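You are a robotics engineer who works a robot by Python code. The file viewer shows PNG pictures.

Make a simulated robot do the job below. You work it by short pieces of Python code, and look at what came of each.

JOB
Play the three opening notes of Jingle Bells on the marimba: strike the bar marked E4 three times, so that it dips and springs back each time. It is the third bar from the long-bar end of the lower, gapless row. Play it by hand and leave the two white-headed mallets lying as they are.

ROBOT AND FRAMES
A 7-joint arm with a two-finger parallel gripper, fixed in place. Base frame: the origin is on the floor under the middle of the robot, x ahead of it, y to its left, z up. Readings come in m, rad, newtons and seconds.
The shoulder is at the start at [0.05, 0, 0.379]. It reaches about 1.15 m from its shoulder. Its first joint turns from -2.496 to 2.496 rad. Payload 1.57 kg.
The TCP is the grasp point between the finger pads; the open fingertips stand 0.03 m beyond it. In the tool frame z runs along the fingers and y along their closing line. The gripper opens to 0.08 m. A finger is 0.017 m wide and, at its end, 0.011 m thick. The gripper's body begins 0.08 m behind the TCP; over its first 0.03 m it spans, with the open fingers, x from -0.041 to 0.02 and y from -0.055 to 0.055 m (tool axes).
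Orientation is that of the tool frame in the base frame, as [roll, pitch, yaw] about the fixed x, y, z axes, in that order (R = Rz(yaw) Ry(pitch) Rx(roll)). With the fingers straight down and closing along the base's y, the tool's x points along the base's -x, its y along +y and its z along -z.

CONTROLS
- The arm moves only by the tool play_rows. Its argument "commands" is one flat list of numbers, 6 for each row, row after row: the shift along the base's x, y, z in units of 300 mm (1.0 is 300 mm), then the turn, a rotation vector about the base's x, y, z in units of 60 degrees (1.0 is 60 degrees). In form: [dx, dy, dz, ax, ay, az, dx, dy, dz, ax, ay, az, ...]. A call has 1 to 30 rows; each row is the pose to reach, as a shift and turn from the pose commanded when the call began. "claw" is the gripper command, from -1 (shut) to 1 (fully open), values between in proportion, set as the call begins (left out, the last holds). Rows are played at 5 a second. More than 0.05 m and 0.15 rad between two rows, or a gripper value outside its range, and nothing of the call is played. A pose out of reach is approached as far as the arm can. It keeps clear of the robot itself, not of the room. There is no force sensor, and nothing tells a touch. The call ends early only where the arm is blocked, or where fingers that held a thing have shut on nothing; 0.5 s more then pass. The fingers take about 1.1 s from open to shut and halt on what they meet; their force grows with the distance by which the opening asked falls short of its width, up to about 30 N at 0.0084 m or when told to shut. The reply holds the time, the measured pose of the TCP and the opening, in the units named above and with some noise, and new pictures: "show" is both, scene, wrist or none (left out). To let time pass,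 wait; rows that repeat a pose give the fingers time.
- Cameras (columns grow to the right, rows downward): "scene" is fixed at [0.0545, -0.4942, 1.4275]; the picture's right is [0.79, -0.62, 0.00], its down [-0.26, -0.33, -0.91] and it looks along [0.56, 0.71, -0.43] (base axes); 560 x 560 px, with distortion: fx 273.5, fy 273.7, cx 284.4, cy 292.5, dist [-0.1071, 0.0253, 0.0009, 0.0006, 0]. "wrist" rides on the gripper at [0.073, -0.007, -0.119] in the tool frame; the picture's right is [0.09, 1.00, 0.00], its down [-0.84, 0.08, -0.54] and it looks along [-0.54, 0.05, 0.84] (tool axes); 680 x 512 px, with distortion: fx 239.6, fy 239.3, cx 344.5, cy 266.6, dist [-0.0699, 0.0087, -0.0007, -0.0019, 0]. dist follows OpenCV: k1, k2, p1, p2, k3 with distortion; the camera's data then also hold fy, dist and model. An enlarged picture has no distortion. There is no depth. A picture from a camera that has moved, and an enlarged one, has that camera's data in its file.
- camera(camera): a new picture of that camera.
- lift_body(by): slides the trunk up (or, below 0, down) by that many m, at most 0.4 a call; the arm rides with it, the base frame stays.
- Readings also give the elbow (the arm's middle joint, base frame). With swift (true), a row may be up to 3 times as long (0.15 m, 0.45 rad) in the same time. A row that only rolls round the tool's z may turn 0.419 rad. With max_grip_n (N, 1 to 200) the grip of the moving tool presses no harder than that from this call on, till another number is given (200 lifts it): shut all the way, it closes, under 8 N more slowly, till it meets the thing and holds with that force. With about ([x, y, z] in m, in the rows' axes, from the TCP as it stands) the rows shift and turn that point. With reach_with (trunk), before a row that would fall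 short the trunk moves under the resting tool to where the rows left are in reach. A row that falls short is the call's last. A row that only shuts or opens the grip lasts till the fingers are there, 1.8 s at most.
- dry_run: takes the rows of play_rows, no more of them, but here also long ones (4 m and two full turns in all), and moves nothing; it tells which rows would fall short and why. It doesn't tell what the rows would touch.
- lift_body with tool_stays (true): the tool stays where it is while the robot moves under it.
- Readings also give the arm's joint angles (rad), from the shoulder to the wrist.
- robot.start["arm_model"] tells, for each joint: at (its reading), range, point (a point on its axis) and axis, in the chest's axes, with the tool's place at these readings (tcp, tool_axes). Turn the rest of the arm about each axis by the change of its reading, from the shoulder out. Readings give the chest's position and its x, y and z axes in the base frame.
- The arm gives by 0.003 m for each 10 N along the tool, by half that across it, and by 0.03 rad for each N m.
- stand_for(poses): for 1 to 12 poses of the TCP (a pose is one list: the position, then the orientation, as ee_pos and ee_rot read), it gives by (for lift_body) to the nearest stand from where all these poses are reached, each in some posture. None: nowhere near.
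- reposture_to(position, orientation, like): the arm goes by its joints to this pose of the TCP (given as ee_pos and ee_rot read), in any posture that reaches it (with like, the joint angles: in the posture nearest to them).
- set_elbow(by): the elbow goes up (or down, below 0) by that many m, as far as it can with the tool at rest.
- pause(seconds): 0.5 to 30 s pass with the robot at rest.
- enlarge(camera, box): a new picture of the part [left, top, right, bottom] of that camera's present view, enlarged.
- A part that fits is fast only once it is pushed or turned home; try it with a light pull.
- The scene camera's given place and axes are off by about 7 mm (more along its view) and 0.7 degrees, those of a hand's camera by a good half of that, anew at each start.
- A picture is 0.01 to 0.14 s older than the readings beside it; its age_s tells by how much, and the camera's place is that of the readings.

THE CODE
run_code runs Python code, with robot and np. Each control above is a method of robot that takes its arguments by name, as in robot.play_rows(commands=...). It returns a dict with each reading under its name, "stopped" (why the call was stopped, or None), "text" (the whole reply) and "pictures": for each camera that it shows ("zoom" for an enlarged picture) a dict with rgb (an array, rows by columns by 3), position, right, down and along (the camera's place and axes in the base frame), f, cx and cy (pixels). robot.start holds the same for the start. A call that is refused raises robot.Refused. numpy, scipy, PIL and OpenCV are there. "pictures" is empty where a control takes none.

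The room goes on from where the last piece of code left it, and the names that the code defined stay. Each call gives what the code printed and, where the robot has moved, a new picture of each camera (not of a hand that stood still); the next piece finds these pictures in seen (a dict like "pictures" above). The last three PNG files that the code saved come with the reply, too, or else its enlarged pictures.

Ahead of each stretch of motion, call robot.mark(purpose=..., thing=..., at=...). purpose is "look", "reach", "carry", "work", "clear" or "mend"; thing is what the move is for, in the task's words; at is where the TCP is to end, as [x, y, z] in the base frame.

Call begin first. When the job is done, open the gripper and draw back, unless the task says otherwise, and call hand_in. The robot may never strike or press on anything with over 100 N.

Request:
begin()

```text
The code runs in /workdir/runs/start0.
t: 0.0
ee_pos: [0.3659, -0.1421, 0.7369]
ee_rot: [-3.141, 0.001, -3.141]
gripper_width: 0.0798
joint angles: [0.241, -0.017, 0.093, 0.326, -0.195, 0.63, -0.293]
elbow: [0.135, -0.0728, 0.9907]
trunk travel left (down, up): [-0.099, 0.111]
chest position: [-0.001, -0.0001, 0.4631]
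chest axes: [[1.0, 0.0, -0.0003], [0.0, 1.0, -0.0004], [0.0003, 0.0004, 1.0]]
at 0 s; pictures: scene, wrist
```

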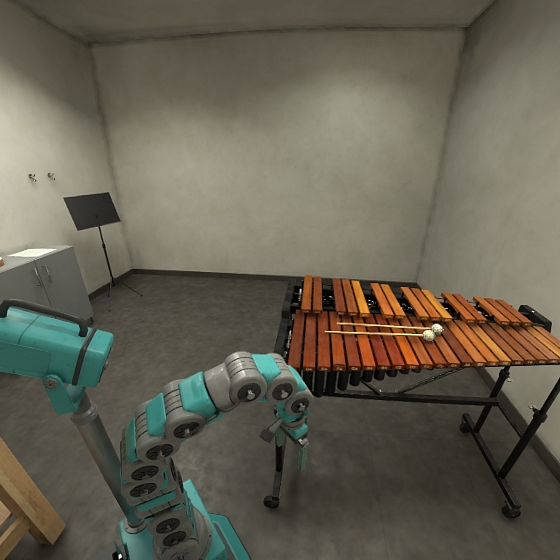

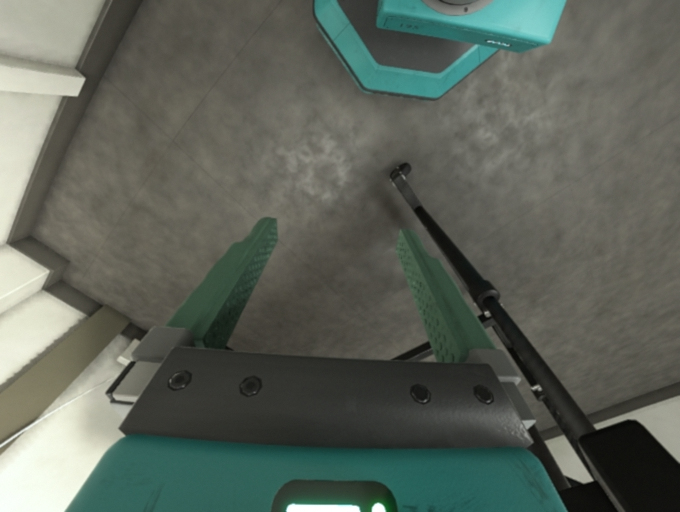

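```python
from PIL import Image
print(robot.start.keys())
print(robot.start['text'])
print(robot.start['arm_model'])
for k,v in robot.start['pictures'].items():
    print(k,{a:b for a,b in v.items() if a!='rgb'})
z1=robot.enlarge(camera='scene',box=[270,260,400,390])
print({a:b for a,b in z1['pictures']['zoom'].items() if a!='rgb'}, z1['pictures']['zoom']['rgb'].shape)
Image.fromarray(z1['pictures']['zoom']['rgb']).save('z1.png')
z2=robot.enlarge(camera='scene',box=[250,240,560,550])
Image.fromarray(z2['pictures']['zoom']['rgb']).save('z2.png')
z3=robot.enlarge(camera='scene',box=[280,305,360,385])
Image.fromarray(z3['pictures']['zoom']['rgb']).save('z3.png')
```

```text
dict_keys(['stopped', 'text', 't', 'ee_pos', 'ee_rot', 'gripper_width', 'joint angles', 'elbow', 'trunk travel left (down, up)', 'chest position', 'chest axes', 'pictures', 'arm_model'])
t: 0.0
ee_pos: [0.3659, -0.1421, 0.7369]
ee_rot: [-3.141, 0.001, -3.141]
gripper_width: 0.0798
joint angles: [0.241, -0.017, 0.093, 0.326, -0.195, 0.63, -0.293]
elbow: [0.135, -0.0728, 0.9907]
trunk travel left (down, up): [-0.099, 0.111]
chest position: [-0.001, -0.0001, 0.4631]
chest axes: [[1.0, 0.0, -0.0003], [0.0, 1.0, -0.0004], [0.0003, 0.0004, 1.0]]
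{'at': [0.24138, -0.01815, 0.0925, 0.32585, -0.1946, 0.62919, -0.29269], 'range': [[-2.46091, 2.46091], [-0.41888, 0.64577], [-0.62832, 0.62832], [-0.29671, 0.64577], [-2.86234, 2.86234], [-0.68068, 0.68068], [-3.00197, 3.00197]], 'point': [[0.0499, -0.0002, -0.0847], [0.046, 0.0007, 0.1442], [0.0368, -0.004, 0.2876], [0.1365, -0.0737, 0.5277], [0.2019, -0.0934, 0.5501], [0.3656, -0.1427, 0.4896], [0.3656, -0.1426, 0.4296]], 'axis': [[0.0003, 0.0004, -1.0], [0.7171, 2.913, 0.0014], [1.9391, -0.4774, 0.109], [0.9007, 3.8269, 0.7371], [0.9096, -0.2742, 0.3121], [0.8653, 2.8725, 0.0017], [0.0007, 0.0004, -1.0]], 'slides': [False, False, False, False, False, False, False], 'tcp': [0.3657, -0.1426, 0.2746], 'tool_axes': [[-1.0, 0.0, -0.0007], [0.0, 1.0, 0.0004], [0.0007, 0.0004, -1.0]]}
scene {'position': array([ 0.0545, -0.4942,  1.4275]), 'right': array([ 0.7854, -0.619 ,  0.    ]), 'down': array([-0.2631, -0.3339, -0.9051]), 'along': array([ 0.5603,  0.7109, -0.4251]), 'f': 273.5, 'cx': 284.4, 'cy': 292.5, 'fy': 273.7, 'dist': array([-0.1071,  0.0253,  0.0009,  0.0006,  0.    ]), 'model': 'radial', 'age_s': 0.08}
wrist {'position': array([ 0.2919, -0.1487,  0.8577]), 'right': array([-9.110e-02,  9.958e-01, -7.000e-04]), 'down': array([0.8373, 0.077 , 0.5413]), 'along': array([ 0.539 ,  0.0487, -0.8408]), 'f': 239.6, 'cx': 344.5, 'cy': 266.6, 'fy': 239.3, 'dist': array([-0.0699,  0.0087, -0.0007, -0.0019,  0.    ]), 'model': 'radial', 'age_s': 0.025}
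{'position': array([ 0.0545, -0.4942,  1.4275]), 'right': array([ 0.7854, -0.619 ,  0.    ]), 'down': array([-0.2631, -0.3339, -0.9051]), 'along': array([ 0.5603,  0.7109, -0.4251]), 'f': 1144.1, 'cx': 61.1, 'cy': 139.2, 'age_s': 0.08} (560, 560, 3)
at 0 s; pictures: z1.png, z2.png, z3.png
```

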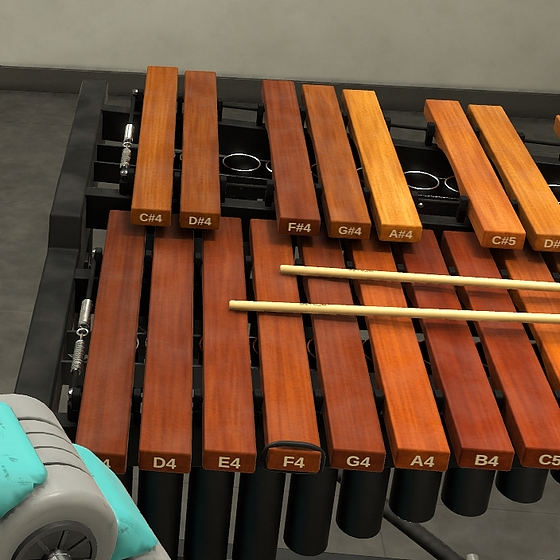

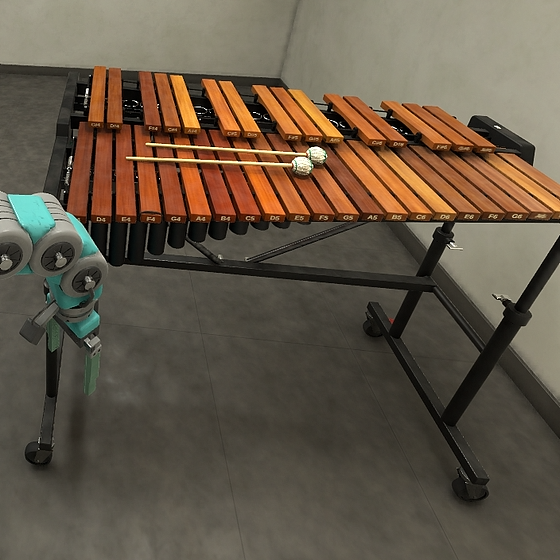

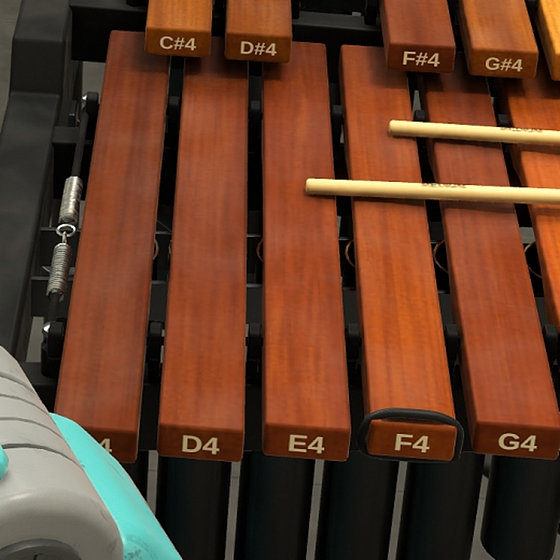

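```python
import cv2
def ray(p,u,v):
    if 'dist' in p:
        K=np.array([[p['f'],0,p['cx']],[0,p.get('fy',p['f']),p['cy']],[0,0,1.]])
        x,y=cv2.undistortPointsIter(np.array([[[u,v]]],float),K,np.array(p['dist'],float),None,None,(3,100,1e-9))[0,0]
    else:
        x=(u-p['cx'])/p['f']; y=(v-p['cy'])/p['f']
    d=np.array(p['right'])*x+np.array(p['down'])*y+np.array(p['along'])
    return np.array(p['position']),d/np.linalg.norm(d)
def onz(p,u,v,z):
    o,d=ray(p,u,v); return o+d*(z-o[2])/d[2]
def proj(p,X):
    X=np.array(X,float)-p['position']
    c=np.array([X@p['right'],X@p['down'],X@p['along']])
    if 'dist' in p:
        K=np.array([[p['f'],0,p['cx']],[0,p.get('fy',p['f']),p['cy']],[0,0,1.]])
        return cv2.projectPoints(c[None],np.zeros(3),np.zeros(3),K,np.array(p['dist'],float))[0][0,0]
    return np.array([p['cx']+p['f']*c[0]/c[2],p['cy']+p['f']*c[1]/c[2]])
def zoom(cam,box,name):
    p=robot.enlarge(camera=cam,box=box)['pictures']['zoom']
    Image.fromarray(p['rgb']).save(name); return p
Z1=z1['pictures']['zoom'];Z2=z2['pictures']['zoom'];Z3=z3['pictures']['zoom']
Z4=zoom('scene',[220,390,350,520],'z4.png')
Z5=zoom('scene',[400,360,560,520],'z5.png')
Z6=zoom('wrist',[340,140,680,512],'z6.png')
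for z in [.75,.8,.85,.9,.95]:
    print(z,[onz(Z3,*uv,z).round(3) for uv in [(263,427),(349,429),(327,43),(310,186)]])
print(onz(Z2,38,464,0),onz(Z2,468,501,0),onz(Z2,373,337,0))
```

```text
0.75 [array([0.644, 0.053, 0.75 ]), array([0.68 , 0.023, 0.75 ]), array([0.981, 0.327, 0.75 ]), array([0.833, 0.201, 0.75 ])]
0.8 [array([0.601, 0.012, 0.8  ]), array([ 0.633, -0.015,  0.8  ]), array([0.913, 0.266, 0.8  ]), array([0.776, 0.149, 0.8  ])]
0.85 [array([ 0.557, -0.028,  0.85 ]), array([ 0.587, -0.053,  0.85 ]), array([0.844, 0.206, 0.85 ]), array([0.718, 0.098, 0.85 ])]
0.9 [array([ 0.514, -0.068,  0.9  ]), array([ 0.541, -0.091,  0.9  ]), array([0.776, 0.145, 0.9  ]), array([0.661, 0.047, 0.9  ])]
0.95 [array([ 0.47 , -0.109,  0.95 ]), array([ 0.495, -0.13 ,  0.95 ]), array([0.708, 0.084, 0.95 ]), array([ 0.603, -0.005,  0.95 ])]
[ 4.16450924e-01  6.59826688e-02 -2.22044605e-16] [ 1.23642063 -0.68256272  0.        ] [ 1.55650578 -0.35357753  0.        ]
at 0 s; pictures: z4.png, z5.png, z6.png
```

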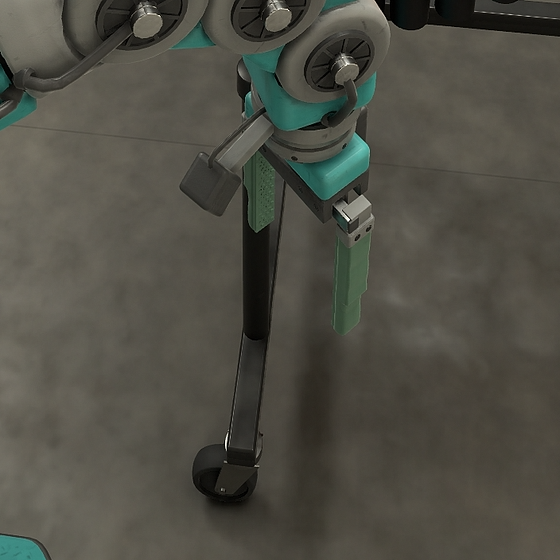

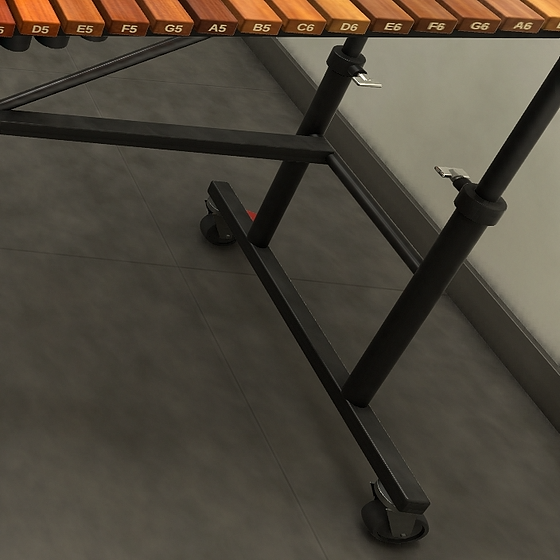

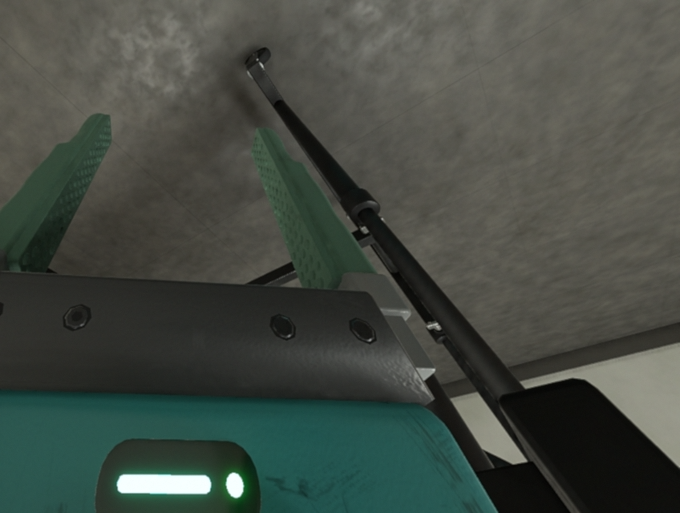

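```python
Z7=zoom('scene',[460,280,560,380],'z7.png')
Z8=zoom('scene',[255,270,345,360],'z8.png')
Z9=zoom('scene',[305,340,355,390],'z9.png')
from scipy.spatial.transform import Rotation as R
def ori(yaw,tilt):
    # heading yaw (deg); fingers lean forward (along the heading) by tilt
    return R.from_euler('z',yaw,degrees=True)*R.from_euler('y',-tilt,degrees=True)*R.from_matrix(np.diag([-1,1,-1.]))
for z in [.88,.93,1.0,1.05]:
  for tilt in [0,15,30]:
    r=robot.stand_for(poses=[[.61,0,z]+list(ori(42,tilt).as_euler('xyz'))])
    print(z,tilt,r['text'])
```

```text
0.88 0 by: None
0.88 15 by: 0.1
0.88 30 by: 0.1
0.93 0 by: None
0.93 15 by: None
0.93 30 by: 0.1
1.0 0 by: None
1.0 15 by: None
1.0 30 by: None
1.05 0 by: None
1.05 15 by: None
1.05 30 by: None
at 0 s; pictures: scene, wrist, z7.png, z8.png, z9.png
```

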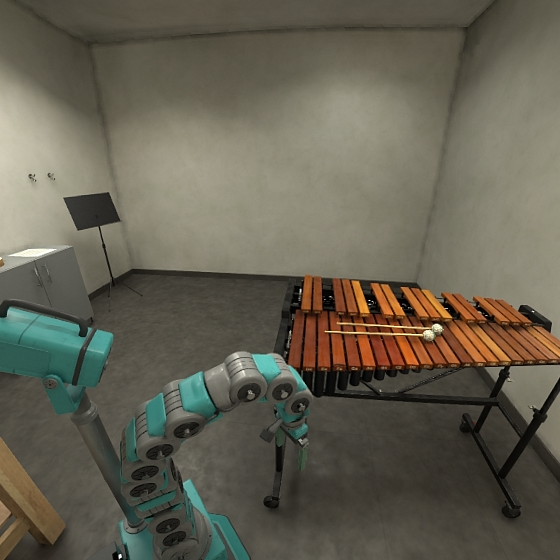

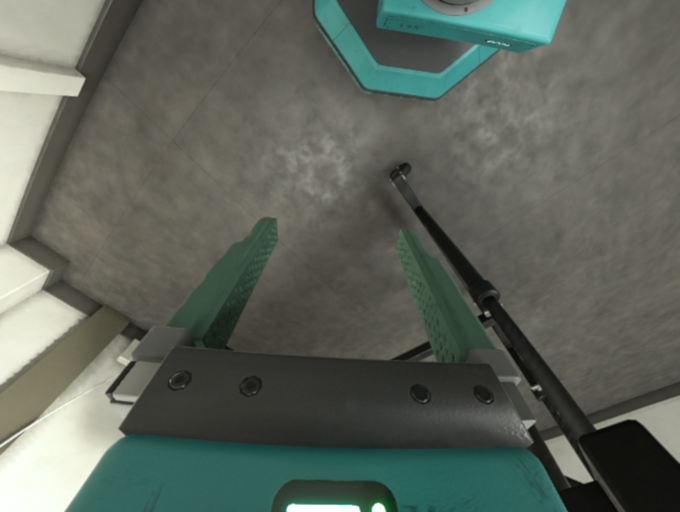

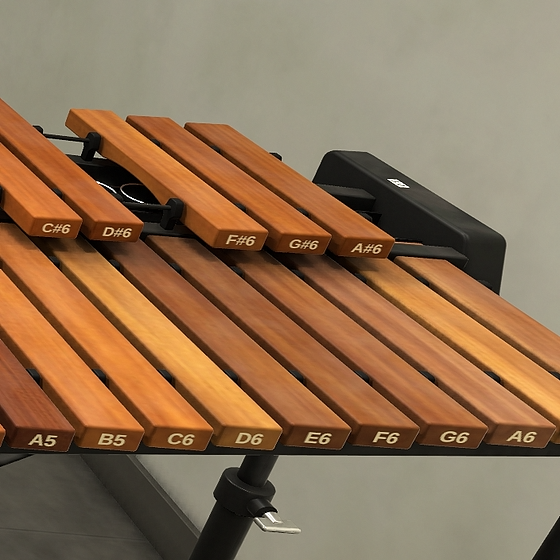

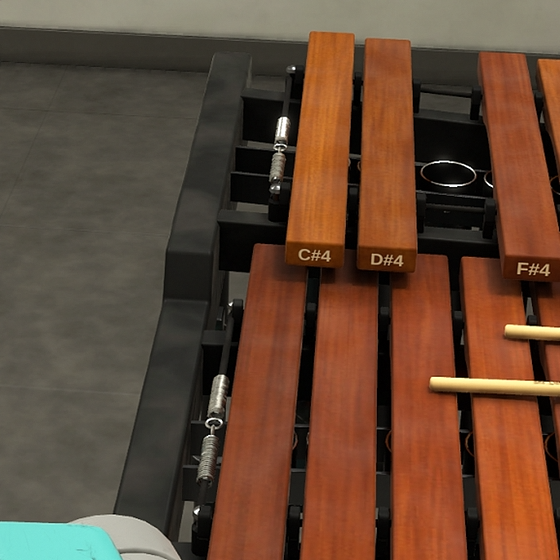

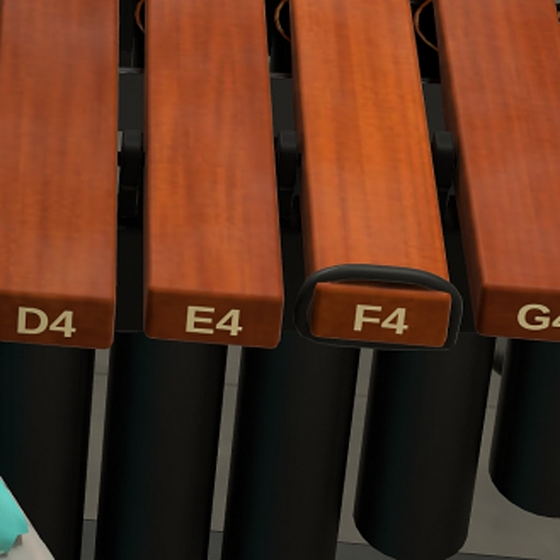

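```python
W0=robot.start['pictures']['wrist'];S0=robot.start['pictures']['scene']
def tri(obs):
    A=np.zeros((3,3));b=np.zeros(3);rs=[ray(*o) for o in obs]
    for o,d in rs:
        M=np.eye(3)-np.outer(d,d);A+=M;b+=M@o
    X=np.linalg.solve(A,b)
    return X.round(4),[round(float(np.linalg.norm(np.cross(X-o,d))),4) for o,d in rs]
print('foot end',tri([(Z4,242,450),(Z6,255,67)]))
print('leg base',tri([(Z4,255,336),(Z6,280,104)]))
for h in [.09,.11,.13]:
    a=onz(Z5,218,183,h);b=onz(Z5,418,500,h)
    d=(a-b)/np.linalg.norm(a-b);n=np.array([d[1],-d[0],0])
    print(h,a.round(3),b.round(3),np.degrees(np.arctan2(d[1],d[0])), onz(Z4,242,450,h).round(3),onz(Z4,255,333,h).round(3))
    for uv in [(345,152),(487,238)]:
        o,r=ray(Z7,*uv);print('   ',(o+r*((a-o)@n)/(r@n)).round(3))
for z in [.8,.85,.9]:
    print(z,'end rail',[onz(Z8,*uv,z).round(3) for uv in [(118,515),(168,525),(163,300),(208,302)]])
    print('   row',onz(Z3,263,427,z).round(3),onz(Z7,550,428,z).round(3))
for z in [.72,.75,.78,.8,.82]:
    print(z,[onz(Z6,*uv,z).round(3) for uv in [(500,395),(583,379),(680,470),(575,512)]])
print([ray(Z6,*uv)[1].round(3) for uv in [(500,395),(583,379),(680,470),(575,512)]])
```

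```text
foot end (array([0.4201, 0.0182, 0.1712]), [0.0081, 0.0081])
leg base (array([0.4846, 0.08  , 0.2206]), [0.0088, 0.0088])
0.09 [ 1.609 -0.31   0.09 ] [ 1.251 -0.681  0.09 ] 46.01799307700033 [0.436 0.055 0.09 ] [0.523 0.146 0.09 ]
    [ 1.555 -0.366  0.881]
    [ 1.448 -0.476  0.883]
0.11 [ 1.586 -0.313  0.11 ] [ 1.233 -0.678  0.11 ] 46.01799307700031 [0.43  0.047 0.11 ] [0.516 0.137 0.11 ]
    [ 1.532 -0.368  0.889]
    [ 1.427 -0.477  0.891]
0.13 [ 1.562 -0.316  0.13 ] [ 1.215 -0.676  0.13 ] 46.01799307700032 [0.425 0.039 0.13 ] [0.509 0.127 0.13 ]
    [ 1.51  -0.37   0.897]
    [ 1.407 -0.477  0.899]
0.8 end rail [array([0.527, 0.167, 0.8  ]), array([0.544, 0.141, 0.8  ]), array([0.7  , 0.348, 0.8  ]), array([0.724, 0.326, 0.8  ])]
   row [0.601 0.012 0.8  ] [ 1.331 -0.554  0.8  ]
0.85 end rail [array([0.489, 0.114, 0.85 ]), array([0.505, 0.09 , 0.85 ]), array([0.649, 0.281, 0.85 ]), array([0.671, 0.26 , 0.85 ])]
   row [ 0.557 -0.028  0.85 ] [ 1.23 -0.55  0.85]
0.9 end rail [array([0.451, 0.062, 0.9  ]), array([0.466, 0.04 , 0.9  ]), array([0.597, 0.214, 0.9  ]), array([0.617, 0.195, 0.9  ])]
   row [ 0.514 -0.068  0.9  ] [ 1.128 -0.545  0.9  ]
0.72 [array([0.657, 0.251, 0.72 ]), array([0.609, 0.312, 0.72 ]), array([0.934, 0.794, 0.72 ]), array([1.321, 0.935, 0.72 ])]
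0.75 [array([0.578, 0.164, 0.75 ]), array([0.54 , 0.212, 0.75 ]), array([0.794, 0.589, 0.75 ]), array([1.097, 0.699, 0.75 ])]
0.78 [array([0.498, 0.077, 0.78 ]), array([0.471, 0.111, 0.78 ]), array([0.654, 0.383, 0.78 ]), array([0.872, 0.463, 0.78 ])]
0.8 [array([0.445, 0.019, 0.8  ]), array([0.425, 0.044, 0.8  ]), array([0.561, 0.246, 0.8  ]), array([0.723, 0.305, 0.8  ])]
0.82 [array([ 0.392, -0.039,  0.82 ]), array([ 0.379, -0.023,  0.82 ]), array([0.468, 0.109, 0.82 ]), array([0.574, 0.148, 0.82 ])]
[array([ 0.654,  0.715, -0.247]), array([ 0.55 ,  0.8  , -0.239]), array([ 0.559,  0.821, -0.12 ]), array([ 0.686,  0.722, -0.092])]
at 0 s; pictures: none, as the robot has not moved
```

```python
def rows_from(p0,R0,poses):
    out=[]
    for p,Rr in poses:
        out+=list((np.array(p)-p0)/.3)+list((Rr*R0.inv()).as_rotvec()/np.radians(60))
    return [float(x) for x in out]
p0=np.array(robot.start['ee_pos']);R0=R.from_euler('xyz',robot.start['ee_rot'])
for yaw in [0,20,42]:
  for tilt in [30,35,40,45,50,60]:
    Rr=ori(yaw,tilt);res=[]
    for z in [.86,.90,.93,.96]:
        tcp=np.array([.625,0.005,z])-Rr.apply([0,0,.03])
        res.append(robot.stand_for(poses=[list(tcp)+list(Rr.as_euler('xyz'))])['by'])
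    print(yaw,tilt,res)
r=robot.dry_run(commands=rows_from(p0,R0,[([.45,-.1,.88],ori(10,35)),([.52,-.05,.95],ori(20,45)),([.6,0,.93],ori(20,45))]))
print(r)
```

```text
0 30 [0.1, 0.1, 0.1, 0.1]
0 35 [0.1, 0.1, 0.1, 0.1]
0 40 [0.1, 0.1, 0.1, 0.1]
0 45 [0.1, 0.1, 0.1, 0.1]
0 50 [0.0, 0.1, 0.1, 0.1]
0 60 [0.0, 0.0, 0.1, 0.1]
20 30 [0.1, 0.1, 0.1, 0.1]
20 35 [0.1, 0.1, 0.1, 0.1]
20 40 [0.1, 0.1, 0.1, 0.1]
20 45 [0.1, 0.1, 0.1, 0.1]
20 50 [0.0, 0.1, 0.1, 0.1]
20 60 [0.0, 0.0, 0.1, 0.1]
42 30 [0.1, 0.1, 0.1, None]
42 35 [0.1, 0.1, 0.1, 0.1]
42 40 [0.1, 0.1, 0.1, 0.1]
42 45 [0.1, 0.1, 0.1, 0.1]
42 50 [0.1, 0.1, 0.1, 0.1]
42 60 [0.0, 0.1, 0.1, 0.1]
{'stopped': None, 'text': 'every row is in reach', 'every row is in reach': '', 'pictures': {}}
at 0 s; pictures: scene, wrist
```

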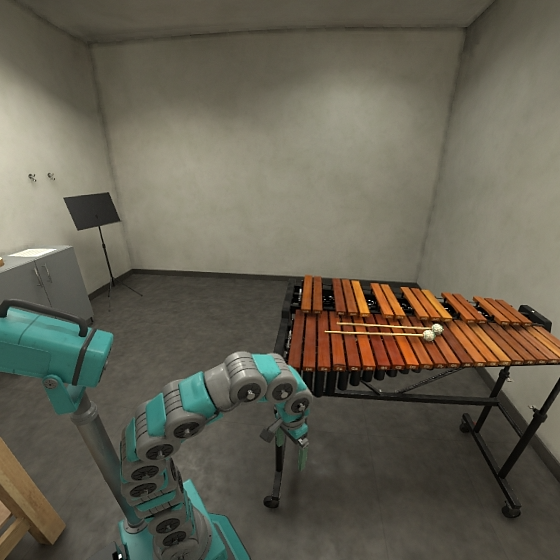

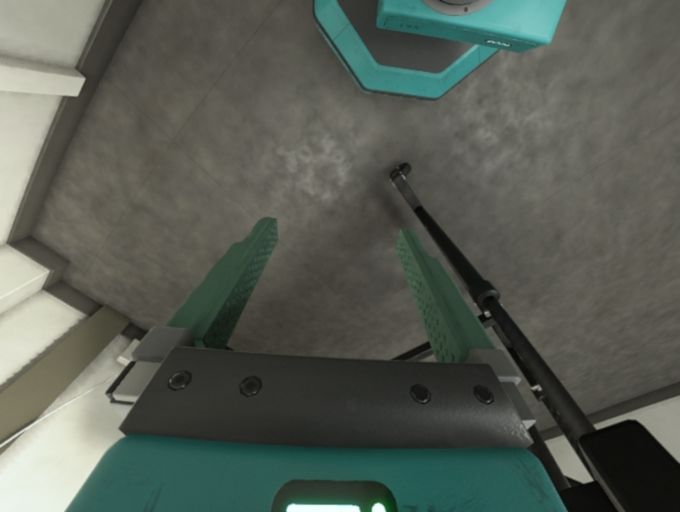

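```python
from scipy.optimize import least_squares
from scipy.spatial.transform import Slerp
M=robot.start['arm_model'];q0=np.array(M['at']);rng=np.array(M['range'])
def fk(q,chest):
    Rt=R.identity();t=np.zeros(3);pts=[]
    for i in range(7):
        p=np.array(M['point'][i]);Ri=R.from_rotvec(np.array(M['axis'][i])*(q[i]-q0[i]))
        pts.append(Rt.apply(p)+t+chest)
        t=t+Rt.apply(p-Ri.apply(p));Rt=Rt*Ri
    return Rt.apply(M['tcp'])+t+chest,Rt*R.from_matrix(np.array(M['tool_axes']).T),np.array(pts)
def ik(p,Rr,chest,qs):
    w=np.linalg.norm(M['axis'],axis=1)
    f=lambda q:np.r_[(fk(q,chest)[0]-p)*10,(fk(q,chest)[1]*Rr.inv()).as_rotvec()*2,0.01*(q-qs)*w]
    s=least_squares(f,qs,bounds=(rng[:,0],rng[:,1]));return s.x,np.linalg.norm(s.fun[:6])
ch=np.array([-0.001,0,0.563])
for yaw,tilt in [(20,40),(30,40),(43,40),(30,45),(43,45)]:
    print(yaw,tilt);q=q0.copy();Rr=ori(yaw,tilt)
    for tip in [(.49,-.11,.94),(.625,.005,.93),(.625,.005,.86)]:
        q,e=ik(np.array(tip)-Rr.apply([0,0,.03]),Rr,ch,q);print('  ',q.round(2),round(e,4),fk(q,ch)[2][[3,5]].round(2).tolist())
```

```text
20 40
   [ 0.16 -0.04  0.21  0.25 -0.05  0.55 -0.6 ] 0.0 [[0.11, -0.11, 1.08], [0.34, -0.16, 1.13]]
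   [-0.07  0.06  0.11  0.16  0.03  0.56 -0.38] 0.0001 [[0.24, -0.05, 1.05], [0.48, -0.05, 1.12]]
   [-0.07  0.06  0.13  0.24  0.    0.45 -0.41] 0.0001 [[0.23, -0.06, 1.05], [0.48, -0.05, 1.05]]
30 40
   [ 0.16 -0.02  0.24  0.23 -0.    0.59 -0.78] 0.0 [[0.13, -0.13, 1.07], [0.35, -0.19, 1.13]]
   [-0.07  0.08  0.15  0.13  0.1   0.6  -0.56] 0.0001 [[0.26, -0.06, 1.04], [0.49, -0.07, 1.12]]
   [-0.06  0.07  0.17  0.22  0.05  0.49 -0.63] 0.0001 [[0.25, -0.08, 1.04], [0.49, -0.07, 1.05]]
43 40
   [ 0.18  0.01  0.25  0.19  0.09  0.66 -1.  ] 0.0001 [[0.16, -0.14, 1.06], [0.37, -0.22, 1.13]]
   [-0.03  0.12  0.16  0.07  0.25  0.68 -0.75] 0.0002 [[0.3, -0.08, 1.01], [0.51, -0.1, 1.12]]
   [-0.03  0.09  0.2   0.18  0.16  0.56 -0.87] 0.0001 [[0.27, -0.09, 1.02], [0.51, -0.1, 1.05]]
30 45
   [ 0.17 -0.04  0.27  0.25 -0.01  0.56 -0.8 ] 0.0 [[0.11, -0.14, 1.07], [0.34, -0.2, 1.11]]
   [-0.08  0.06  0.18  0.17  0.08  0.54 -0.6 ] 0.0001 [[0.24, -0.07, 1.05], [0.47, -0.08, 1.1]]
   [-0.07  0.05  0.21  0.24  0.04  0.44 -0.66] 0.0001 [[0.23, -0.09, 1.04], [0.47, -0.08, 1.03]]
43 45
   [ 0.19 -0.    0.29  0.21  0.09  0.63 -1.02] 0.0001 [[0.14, -0.16, 1.05], [0.36, -0.23, 1.11]]
   [-0.05  0.09  0.2   0.11  0.22  0.62 -0.81] 0.0001 [[0.27, -0.09, 1.02], [0.5, -0.11, 1.1]]
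   [-0.05  0.08  0.24  0.2   0.14  0.52 -0.91] 0.0001 [[0.26, -0.11, 1.02], [0.5, -0.11, 1.03]]
at 0 s; pictures: none, as the robot has not moved
```

```python
RS=ori(30,42)
tipA=np.array([.49,-.105,.945]);pA=tipA-RS.apply([0,0,.03])
robot.mark(purpose='reach',thing='bar marked E4',at=[float(x) for x in pA])
r=robot.lift_body(by=0.1);print(r['text'])
p1=np.array(r['ee_pos']);R1=R.from_euler('xyz',r['ee_rot'])
sl=Slerp([0,1],R.concatenate([R1,RS]))
N=9;poses=[]
c=np.array([p1[0]+.04,p1[1]+.008,pA[2]-.03])
for i in range(1,N+1):
    u=i/N;s=.5*u+.5*(3*u*u-2*u**3)
    poses.append(((1-s)**2*p1+2*s*(1-s)*c+s*s*pA,sl(s)))
cmd=rows_from(p1,R1,poses)
d=robot.dry_run(commands=cmd);print(d['text'])
if 'every row' in d['text']:
    rA=robot.play_rows(commands=cmd,claw=-1);print(rA['text'],pA)
```

```text
t: 1.8
ee_pos: [0.3659, -0.1411, 0.8364]
ee_rot: [-3.139, 0.001, -3.141]
gripper_width: 0.0798
joint angles: [0.243, -0.019, 0.093, 0.326, -0.194, 0.63, -0.293]
elbow: [0.1366, -0.0716, 1.092]
trunk travel left (down, up): [-0.199, 0.011]
chest position: [0.001, -0.0002, 0.5625]
chest axes: [[1.0, 0.0, -0.0003], [0.0, 1.0, -0.0004], [0.0003, 0.0004, 1.0]]
every row is in reach
t: 4.0
ee_pos: [0.4743, -0.1157, 0.9688]
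ee_rot: [3.139, 0.728, -2.618]
gripper_width: 0.0
joint angles: [0.009, -0.033, 0.272, 0.25, -0.126, 0.541, -0.7]
elbow: [0.1073, -0.153, 1.0769]
joints allow a turn about the tool's z of: [4.189, -2.967]
trunk travel left (down, up): [-0.199, 0.011]
chest position: [0.001, -0.0004, 0.5625]
chest axes: [[1.0, 0.0, -0.0003], [0.0, 1.0, 0.0], [0.0003, 0.0, 1.0]] [ 0.47261548 -0.11503696  0.96729434]
at 4 s; pictures: scene, wrist
```

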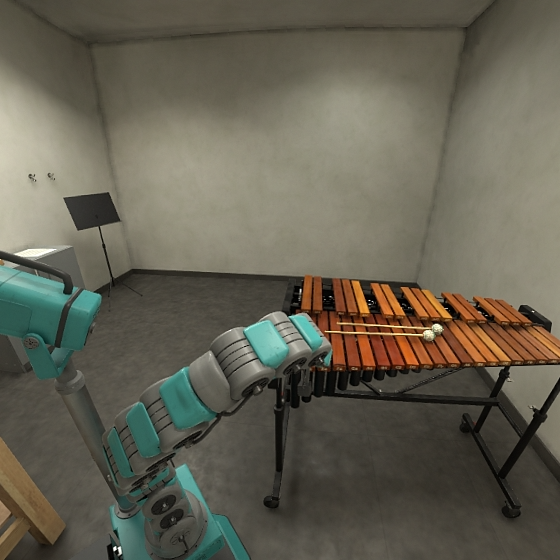

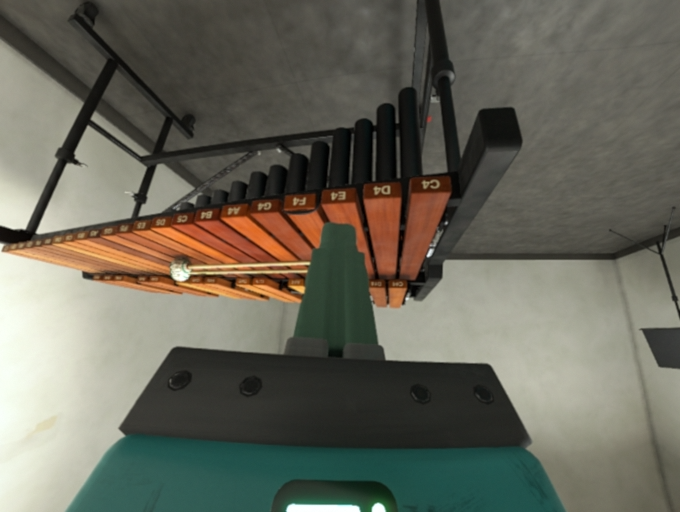

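```python
WA=seen['wrist'];SA=seen['scene']
ZA=zoom('wrist',[270,150,410,255],'za.png')
ZA2=zoom('wrist',[230,140,470,320],'za2.png')
ZSA=zoom('scene',[295,320,355,380],'zsa.png')
print({a:b for a,b in ZA.items() if a!='rgb'})
```

```text
{'position': array([ 0.3612, -0.1885,  1.0086]), 'right': array([-0.5589,  0.8271, -0.0598]), 'down': array([0.1924, 0.1995, 0.9608]), 'along': array([ 0.8067,  0.5255, -0.2706]), 'f': 1138.9, 'cx': 360.8, 'cy': 567.9, 'age_s': 0.041}
at 4 s; pictures: za.png, za2.png, zsa.png
```

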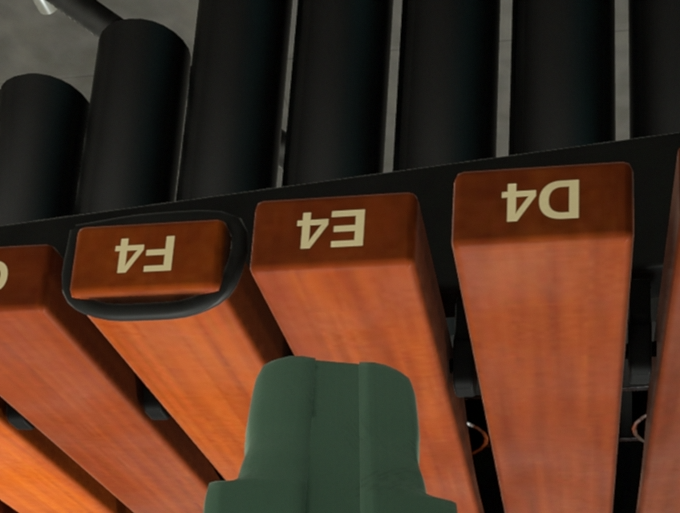

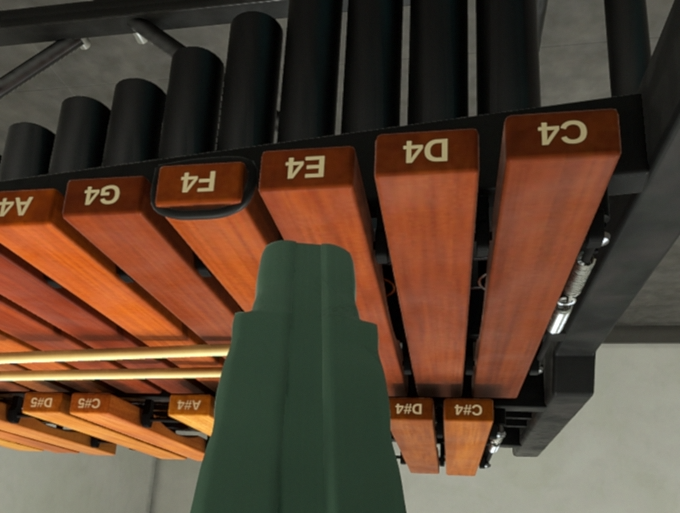

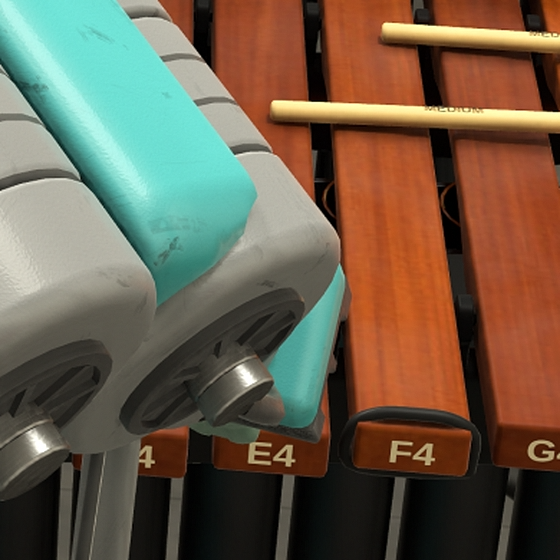

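```python
print('E4',tri([(Z9,213,321),(ZA,331,229)]))
print('D4',tri([(Z9,46,321),(ZA,540,201)]))
print('F4',tri([(Z9,380,320),(ZA,145,254)]))
print('E4 tl',tri([(Z9,145,288),(ZA,416,260)]))
print('E4 tr',tri([(Z9,283,291),(ZA,251,268)]))
print('C#4',tri([(Z3,177,43),(ZA2,469,409)]))
print('D#4',tri([(Z3,258,48),(ZA2,408,408)]))
print('A4',tri([(Z1,422,462),(ZA2,14,206)]))
print('C#5',tri([(Z1,504,241),(ZA2,91,402)]))
print('rail corner',tri([(W0,637,420),(WA,514,108)]),tri([(W0,580,437),(WA,480,110)]))
for z in [.85,.86,.87,.88,.89,.9]:
    a=onz(ZA,416,260,z);b=onz(ZA,251,268,z);a2=onz(Z9,145,288,z);b2=onz(Z9,283,291,z)
    c=onz(ZA2,622,152,z);d=onz(ZA2,62,212,z)
    print(z,((a+b)/2).round(3),np.linalg.norm(a-b).round(4),((a2+b2)/2).round(3),np.linalg.norm(a2-b2).round(4))
```

```text
E4 (array([ 0.5224, -0.09  ,  0.8947]), [0.0057, 0.0057])
D4 (array([ 0.5081, -0.0472,  0.8755]), [0.0071, 0.0071])
F4 (array([ 0.5602, -0.1126,  0.8907]), [0.0046, 0.0046])
E4 tl (array([ 0.5191, -0.0706,  0.8947]), [0.0067, 0.0067])
E4 tr (array([ 0.5434, -0.0951,  0.896 ]), [0.0063, 0.0063])
C#4 (array([0.7182, 0.1966, 0.8966]), [0.0088, 0.0088])
D#4 (array([0.7441, 0.1559, 0.9004]), [0.0094, 0.0094])
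A4 (array([ 0.6353, -0.1625,  0.8855]), [0.0037, 0.0037])
C#5 (array([ 0.911 , -0.0502,  0.9092]), [0.0066, 0.0066])
rail corner (array([0.4093, 0.019 , 0.8067]), [0.0025, 0.0025]) (array([ 4.308e-01, -7.000e-04,  8.056e-01]), [0.0028, 0.0028])
0.85 [ 0.593 -0.052  0.85 ] 0.0448 [ 0.574 -0.039  0.85 ] 0.0399
0.86 [ 0.579 -0.061  0.86 ] 0.042 [ 0.565 -0.047  0.86 ] 0.0392
0.87 [ 0.564 -0.069  0.87 ] 0.0392 [ 0.556 -0.055  0.87 ] 0.0385
0.88 [ 0.55  -0.078  0.88 ] 0.0363 [ 0.547 -0.063  0.88 ] 0.0378
0.89 [ 0.535 -0.087  0.89 ] 0.0335 [ 0.538 -0.071  0.89 ] 0.0372
0.9 [ 0.52  -0.095  0.9  ] 0.0307 [ 0.529 -0.078  0.9  ] 0.0365
at 4 s; pictures: none, as the robot has not moved
```

```python
for P,pairs in [(ZA2,[((376,178),(412,395)),((478,167),(464,395)),((622,155),(523,397))]),(Z3,[((263,427),(264,70)),((349,429),(327,45))])]:
    for a,b in pairs:
        d=onz(P,*b,.876)-onz(P,*a,.876);print(np.degrees(np.arctan2(d[1],d[0])).round(1),np.linalg.norm(d).round(3))
ang=np.radians(44);bd=np.array([np.cos(ang),np.sin(ang),0])
tipB=np.array([.555,-.074,.935])+.115*bd;pB=tipB-RS.apply([0,0,.03])
N=6;poses=[]
for i in range(1,N+1):
    u=i/N;s=.5*u+.5*(3*u*u-2*u**3)
    poses.append((pA+(pB-pA)*s,RS))
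cmd=rows_from(pA,RS,poses)
d=robot.dry_run(commands=cmd);print(d['text'])
if 'every row' in d['text']:
    robot.mark(purpose='reach',thing='bar marked E4',at=[float(x) for x in pB])
    rB=robot.play_rows(commands=cmd);print(rB['text'],pB)
```

```text
43.7 0.352
45.0 0.353
45.4 0.36
45.3 0.314
45.2 0.346
every row is in reach
t: 6.1
ee_pos: [0.6195, -0.0043, 0.9587]
ee_rot: [3.136, 0.735, -2.621]
gripper_width: 0.0
joint angles: [-0.148, 0.072, 0.18, 0.194, 0.024, 0.497, -0.567]
elbow: [0.2415, -0.0785, 1.0724]
joints allow a turn about the tool's z of: [3.665, -2.443]
trunk travel left (down, up): [-0.199, 0.011]
chest position: [0.0014, -0.0001, 0.5625]
chest axes: [[1.0, 0.0, -0.0011], [0.0, 1.0, -0.0005], [0.0011, 0.0005, 1.0]] [ 0.62033955 -0.00415125  0.95729434]
at 6 s; pictures: scene, wrist
```

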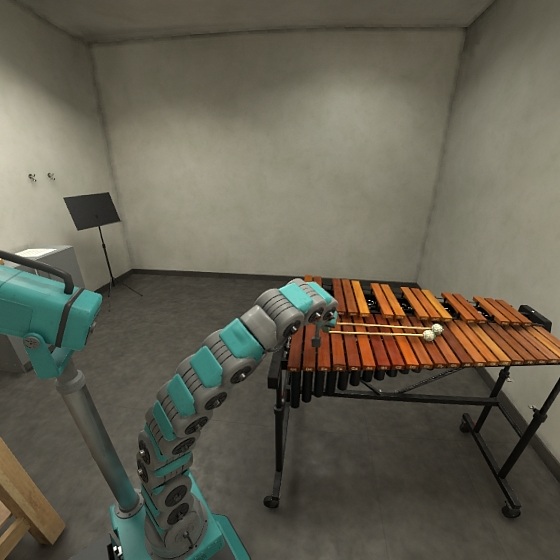

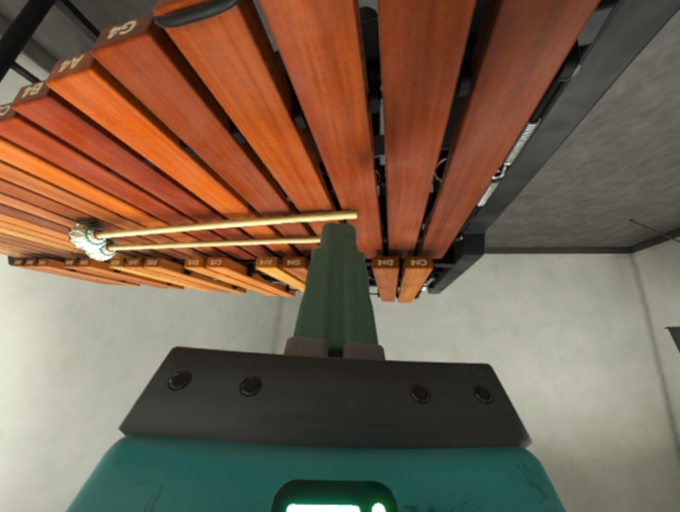

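```python
WB=seen['wrist'];SB=seen['scene']
ZB=zoom('wrist',[10,0,210,150],'zb.png')
ZB2=zoom('wrist',[270,170,470,320],'zb2.png')
ZB3=zoom('wrist',[190,0,510,240],'zb3.png')
print({a:b for a,b in ZB.items() if a!='rgb'})
print({a:b for a,b in WB.items() if a!='rgb'})
```

```text
{'position': array([ 0.5067, -0.0776,  0.9985]), 'right': array([-0.5593,  0.8269, -0.0585]), 'down': array([0.1877, 0.1951, 0.9627]), 'along': array([ 0.8075,  0.5274, -0.2644]), 'f': 661.6, 'cx': 1061.0, 'cy': 846.9, 'age_s': 0.018}
{'position': array([ 0.5067, -0.0776,  0.9985]), 'right': array([-0.5593,  0.8269, -0.0585]), 'down': array([0.1877, 0.1951, 0.9627]), 'along': array([ 0.8075,  0.5274, -0.2644]), 'f': 239.6, 'cx': 344.5, 'cy': 266.6, 'fy': 239.3, 'dist': array([-0.0699,  0.0087, -0.0007, -0.0019,  0.    ]), 'model': 'radial', 'age_s': 0.018}
at 6 s; pictures: zb.png, zb2.png, zb3.png
```

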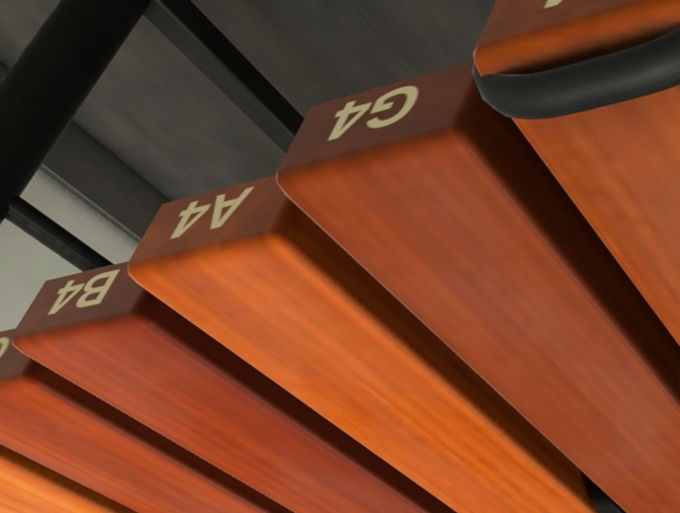

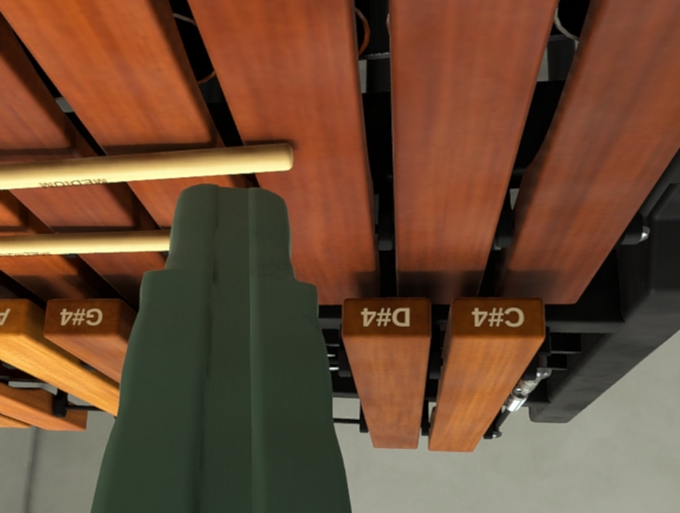

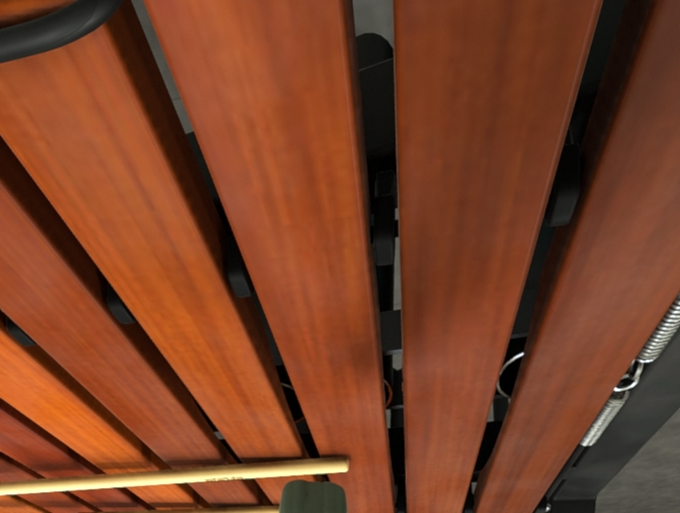

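```python
print('G4',tri([(ZA2,102,194),(ZB,373,113)]))
print('A4',tri([(ZA2,14,206),(ZB,212,211)]))
print('G4 tr',tri([(ZA2,63,214),(ZB,276,178)]))
print('G4 tl',tri([(ZA,50,303),(ZB,456,128)]))
print('F4 tr',tri([(ZA,71,293),(ZB,474,56)]))
print('C#4',tri([(ZA2,469,409),(ZB2,498,317)]))
print('D#4',tri([(ZA2,408,408),(ZB2,386,317)]))
def tool2base(r,x): return np.array(r['ee_pos'])+R.from_euler('xyz',r['ee_rot']).apply(x)
ZF=zoom('wrist',[290,200,390,275],'zf0.png')
im=ZF['rgb'].copy()
for x in [-.0085,.0085]:
    for y in [-.011,0,.011]:
        for z,c in [(.03,(255,0,0)),(0,(255,255,0))]:
            uv=proj(ZF,tool2base(rB,[x,y,z]));cv2.circle(im,tuple(int(round(a)) for a in uv),3,c if x>0 else (0,0,255),-1)
Image.fromarray(im).save('zf.png')
def crop(P,box,s,pts=[]):
    im=np.array(Image.fromarray(P['rgb']).crop(box).resize(((box[2]-box[0])*s,(box[3]-box[1])*s),Image.BICUBIC))
    for X,c in pts:
        uv=(proj(P,X)+.5-np.array(box[:2]))*s-.5;cv2.circle(im,tuple(int(round(a)) for a in uv),2,c,-1)
    return Image.fromarray(im)
pts=[(tool2base(robot.start,[x,y,.03]),(255,0,0) if x>0 else (0,0,255)) for x in [-.0085,.0085] for y in [-.051,-.04,.04,.051]]
crop(W0,(230,195,450,285),5,pts).save('c0.png')
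crop(WA,(170,170,370,250),6).save('ca.png')
```

```text
G4 (array([ 0.627 , -0.1335,  0.869 ]), [0.0, 0.0])
A4 (array([ 0.6641, -0.1621,  0.8687]), [0.0006, 0.0006])
G4 tr (array([ 0.6398, -0.1453,  0.8772]), [0.0001, 0.0001])
G4 tl (array([ 0.613 , -0.1193,  0.8778]), [0.0008, 0.0008])
F4 tr (array([ 0.6026, -0.1168,  0.8779]), [0.0004, 0.0004])
C#4 (array([0.7133, 0.1791, 0.9   ]), [0.0002, 0.0002])
D#4 (array([0.7428, 0.1434, 0.9012]), [0.0008, 0.0008])
at 6 s; pictures: zf.png, c0.png, ca.png
```

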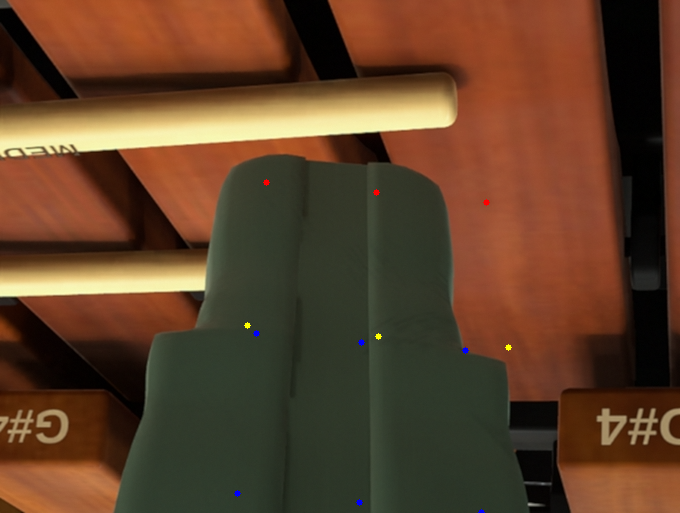

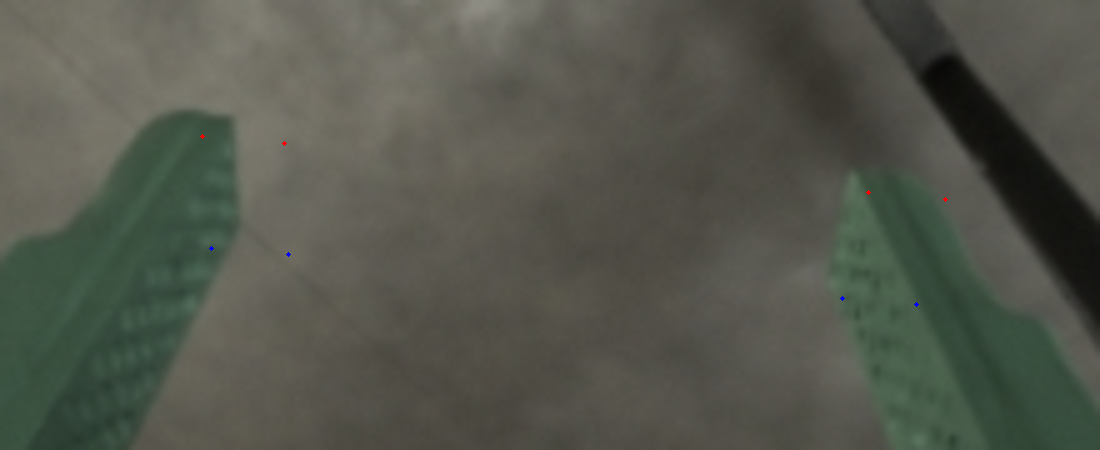

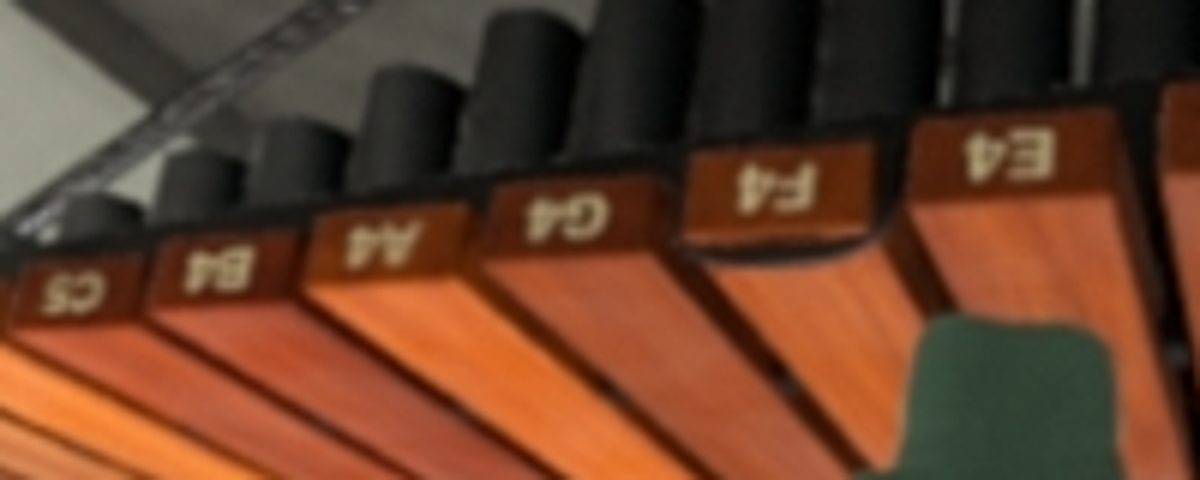

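```python
zt=.878
def edge(P,v,u0,u1):
    g=P['rgb'][v-1:v+2,u0:u1,0].astype(float).mean(0);d=np.abs(np.gradient(cv2.GaussianBlur(g[None],(5,1),1)[0]));return u0+int(np.argmax(d))
L=[(edge(ZB3,v,u-14,u+14),v) for u,v in [(152,20),(180,100),(217,200),(253,295),(282,370),(308,440)]]
Rr=[(edge(ZB3,v,u-10,u+10),v) for u,v in [(354,20),(360,100),(368,200),(377,295),(383,365),(389,440)]]
print(L,Rr)
PL=np.array([onz(ZB3,*uv,zt) for uv in L]);PR=np.array([onz(ZB3,*uv,zt) for uv in Rr])
for P in (PL,PR): d=P[-1]-P[0];print(np.degrees(np.arctan2(d[1],d[0])))
ang=np.radians(45);bd=np.array([np.cos(ang),np.sin(ang),0]);bn=np.array([-bd[1],bd[0],0])
E0=(onz(ZA,416,260,zt)+onz(ZA,251,268,zt))/2;print('near end',E0)
print(((PL-E0)@bn).round(4),((PL-E0)@bd).round(3));print(((PR-E0)@bn).round(4))
print('mallet end',(onz(ZB2,292,157,zt+.004)-E0)@np.c_[bd,bn])
o,d=ray(ZF,336,161)
for dist in [.154,.163]:
    X=o+d*dist;print(dist,X.round(4),((X-E0)@np.c_[bd,bn]).round(4),'gap',X[2]-zt)
print('nominal',tool2base(rB,[.0085,0,.03]))
# horizon check from parallel edges
def plane(P,a,b): n=np.cross(ray(P,*a)[1],ray(P,*b)[1]);return n/np.linalg.norm(n)
ns=[plane(ZB3,L[0],L[-1]),plane(ZB3,Rr[0],Rr[-1]),plane(ZB3,(edge(ZB3,20,585,610),20),(edge(ZB3,440,472,495),440)),plane(ZB3,(edge(ZB3,160,8,30),160),(edge(ZB3,440,215,240),440))]
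u,s,vt=np.linalg.svd(np.array(ns));print(vt[-1],s)
```

```text
[(151, 20), (171, 100), (220, 200), (257, 295), (286, 370), (313, 440)] [(354, 20), (352, 100), (362, 200), (371, 295), (382, 365), (388, 440)]
44.49034882661366
44.28644098613035
near end [ 0.55243117 -0.07625805  0.878     ]
[-0.0185 -0.021  -0.019  -0.0191 -0.0194 -0.0199] [0.013 0.025 0.047 0.076 0.112 0.165]
[0.0196 0.0177 0.0176 0.0172 0.0185 0.0178]
mallet end [ 0.18440807 -0.00448146]
0.154 [ 0.6256 -0.0057  0.9321] [ 0.1016 -0.0019] gap 0.054133616030290876
0.163 [ 0.6326 -0.0015  0.9283] [ 0.1095 -0.0038] gap 0.05025506112297029
nominal [0.63139857 0.00271543 0.93074543]
[-0.71329347 -0.70086354 -0.00165269] [1.883907   0.67147289 0.0043104 ]
at 6 s; pictures: none, as the robot has not moved
```

```python
BOX=[298,335,353,390]
Zpre=robot.enlarge(camera='scene',box=BOX)['pictures']['zoom']
lat=.0025*bn
pD=pB+lat+[0,0,-.060];pH=pB+lat+[0,0,-.020]
down=rows_from(pB,RS,[(pH,RS),(pD+[0,0,.019],RS),(pD,RS)])
up=rows_from(pD,RS,[(pD+[0,0,.019],RS),(pH,RS)])
print(robot.dry_run(commands=down)['text'])
robot.mark(purpose='work',thing='bar marked E4',at=[float(x) for x in pD])
rD=robot.play_rows(commands=down,show='wrist')
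Zdn=robot.enlarge(camera='scene',box=BOX)['pictures']['zoom']
robot.mark(purpose='work',thing='bar marked E4',at=[float(x) for x in pH])
rU=robot.play_rows(commands=up)
Zup=robot.enlarge(camera='scene',box=BOX)['pictures']['zoom']
print(pD,rD['stopped'],rD['text']);print(pH,rU['text'])
Image.fromarray(np.hstack([Zpre['rgb'],Zdn['rgb'],Zup['rgb']])).save('s1.png')
Image.fromarray(rD['pictures']['wrist']['rgb']).save('w1.png')
```

```text
every row is in reach
[ 0.61857179 -0.00238348  0.89729434] None t: 7.0
ee_pos: [0.6168, -0.0027, 0.9045]
ee_rot: [3.139, 0.745, -2.62]
gripper_width: 0.0
joint angles: [-0.115, 0.042, 0.201, 0.279, -0.007, 0.412, -0.597]
elbow: [0.2285, -0.094, 1.0633]
joints allow a turn about the tool's z of: [3.84, -2.618]
trunk travel left (down, up): [-0.199, 0.011]
chest position: [0.0008, -0.0001, 0.5629]
chest axes: [[1.0, 0.0001, 0.0], [-0.0001, 1.0, -0.0005], [0.0, 0.0005, 1.0]]
[ 0.61857179 -0.00238348  0.93729434] t: 7.9
ee_pos: [0.6195, -0.0033, 0.9386]
ee_rot: [3.135, 0.731, -2.623]
gripper_width: 0.0
joint angles: [-0.138, 0.059, 0.187, 0.225, 0.014, 0.468, -0.576]
elbow: [0.237, -0.0824, 1.0707]
joints allow a turn about the tool's z of: [3.84, -2.618]
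trunk travel left (down, up): [-0.199, 0.011]
chest position: [0.0014, -0.0001, 0.5624]
chest axes: [[1.0, -0.0001, -0.0012], [0.0001, 1.0, -0.0005], [0.0012, 0.0005, 1.0]]
at 8 s; pictures: scene, wrist, s1.png, w1.png
```

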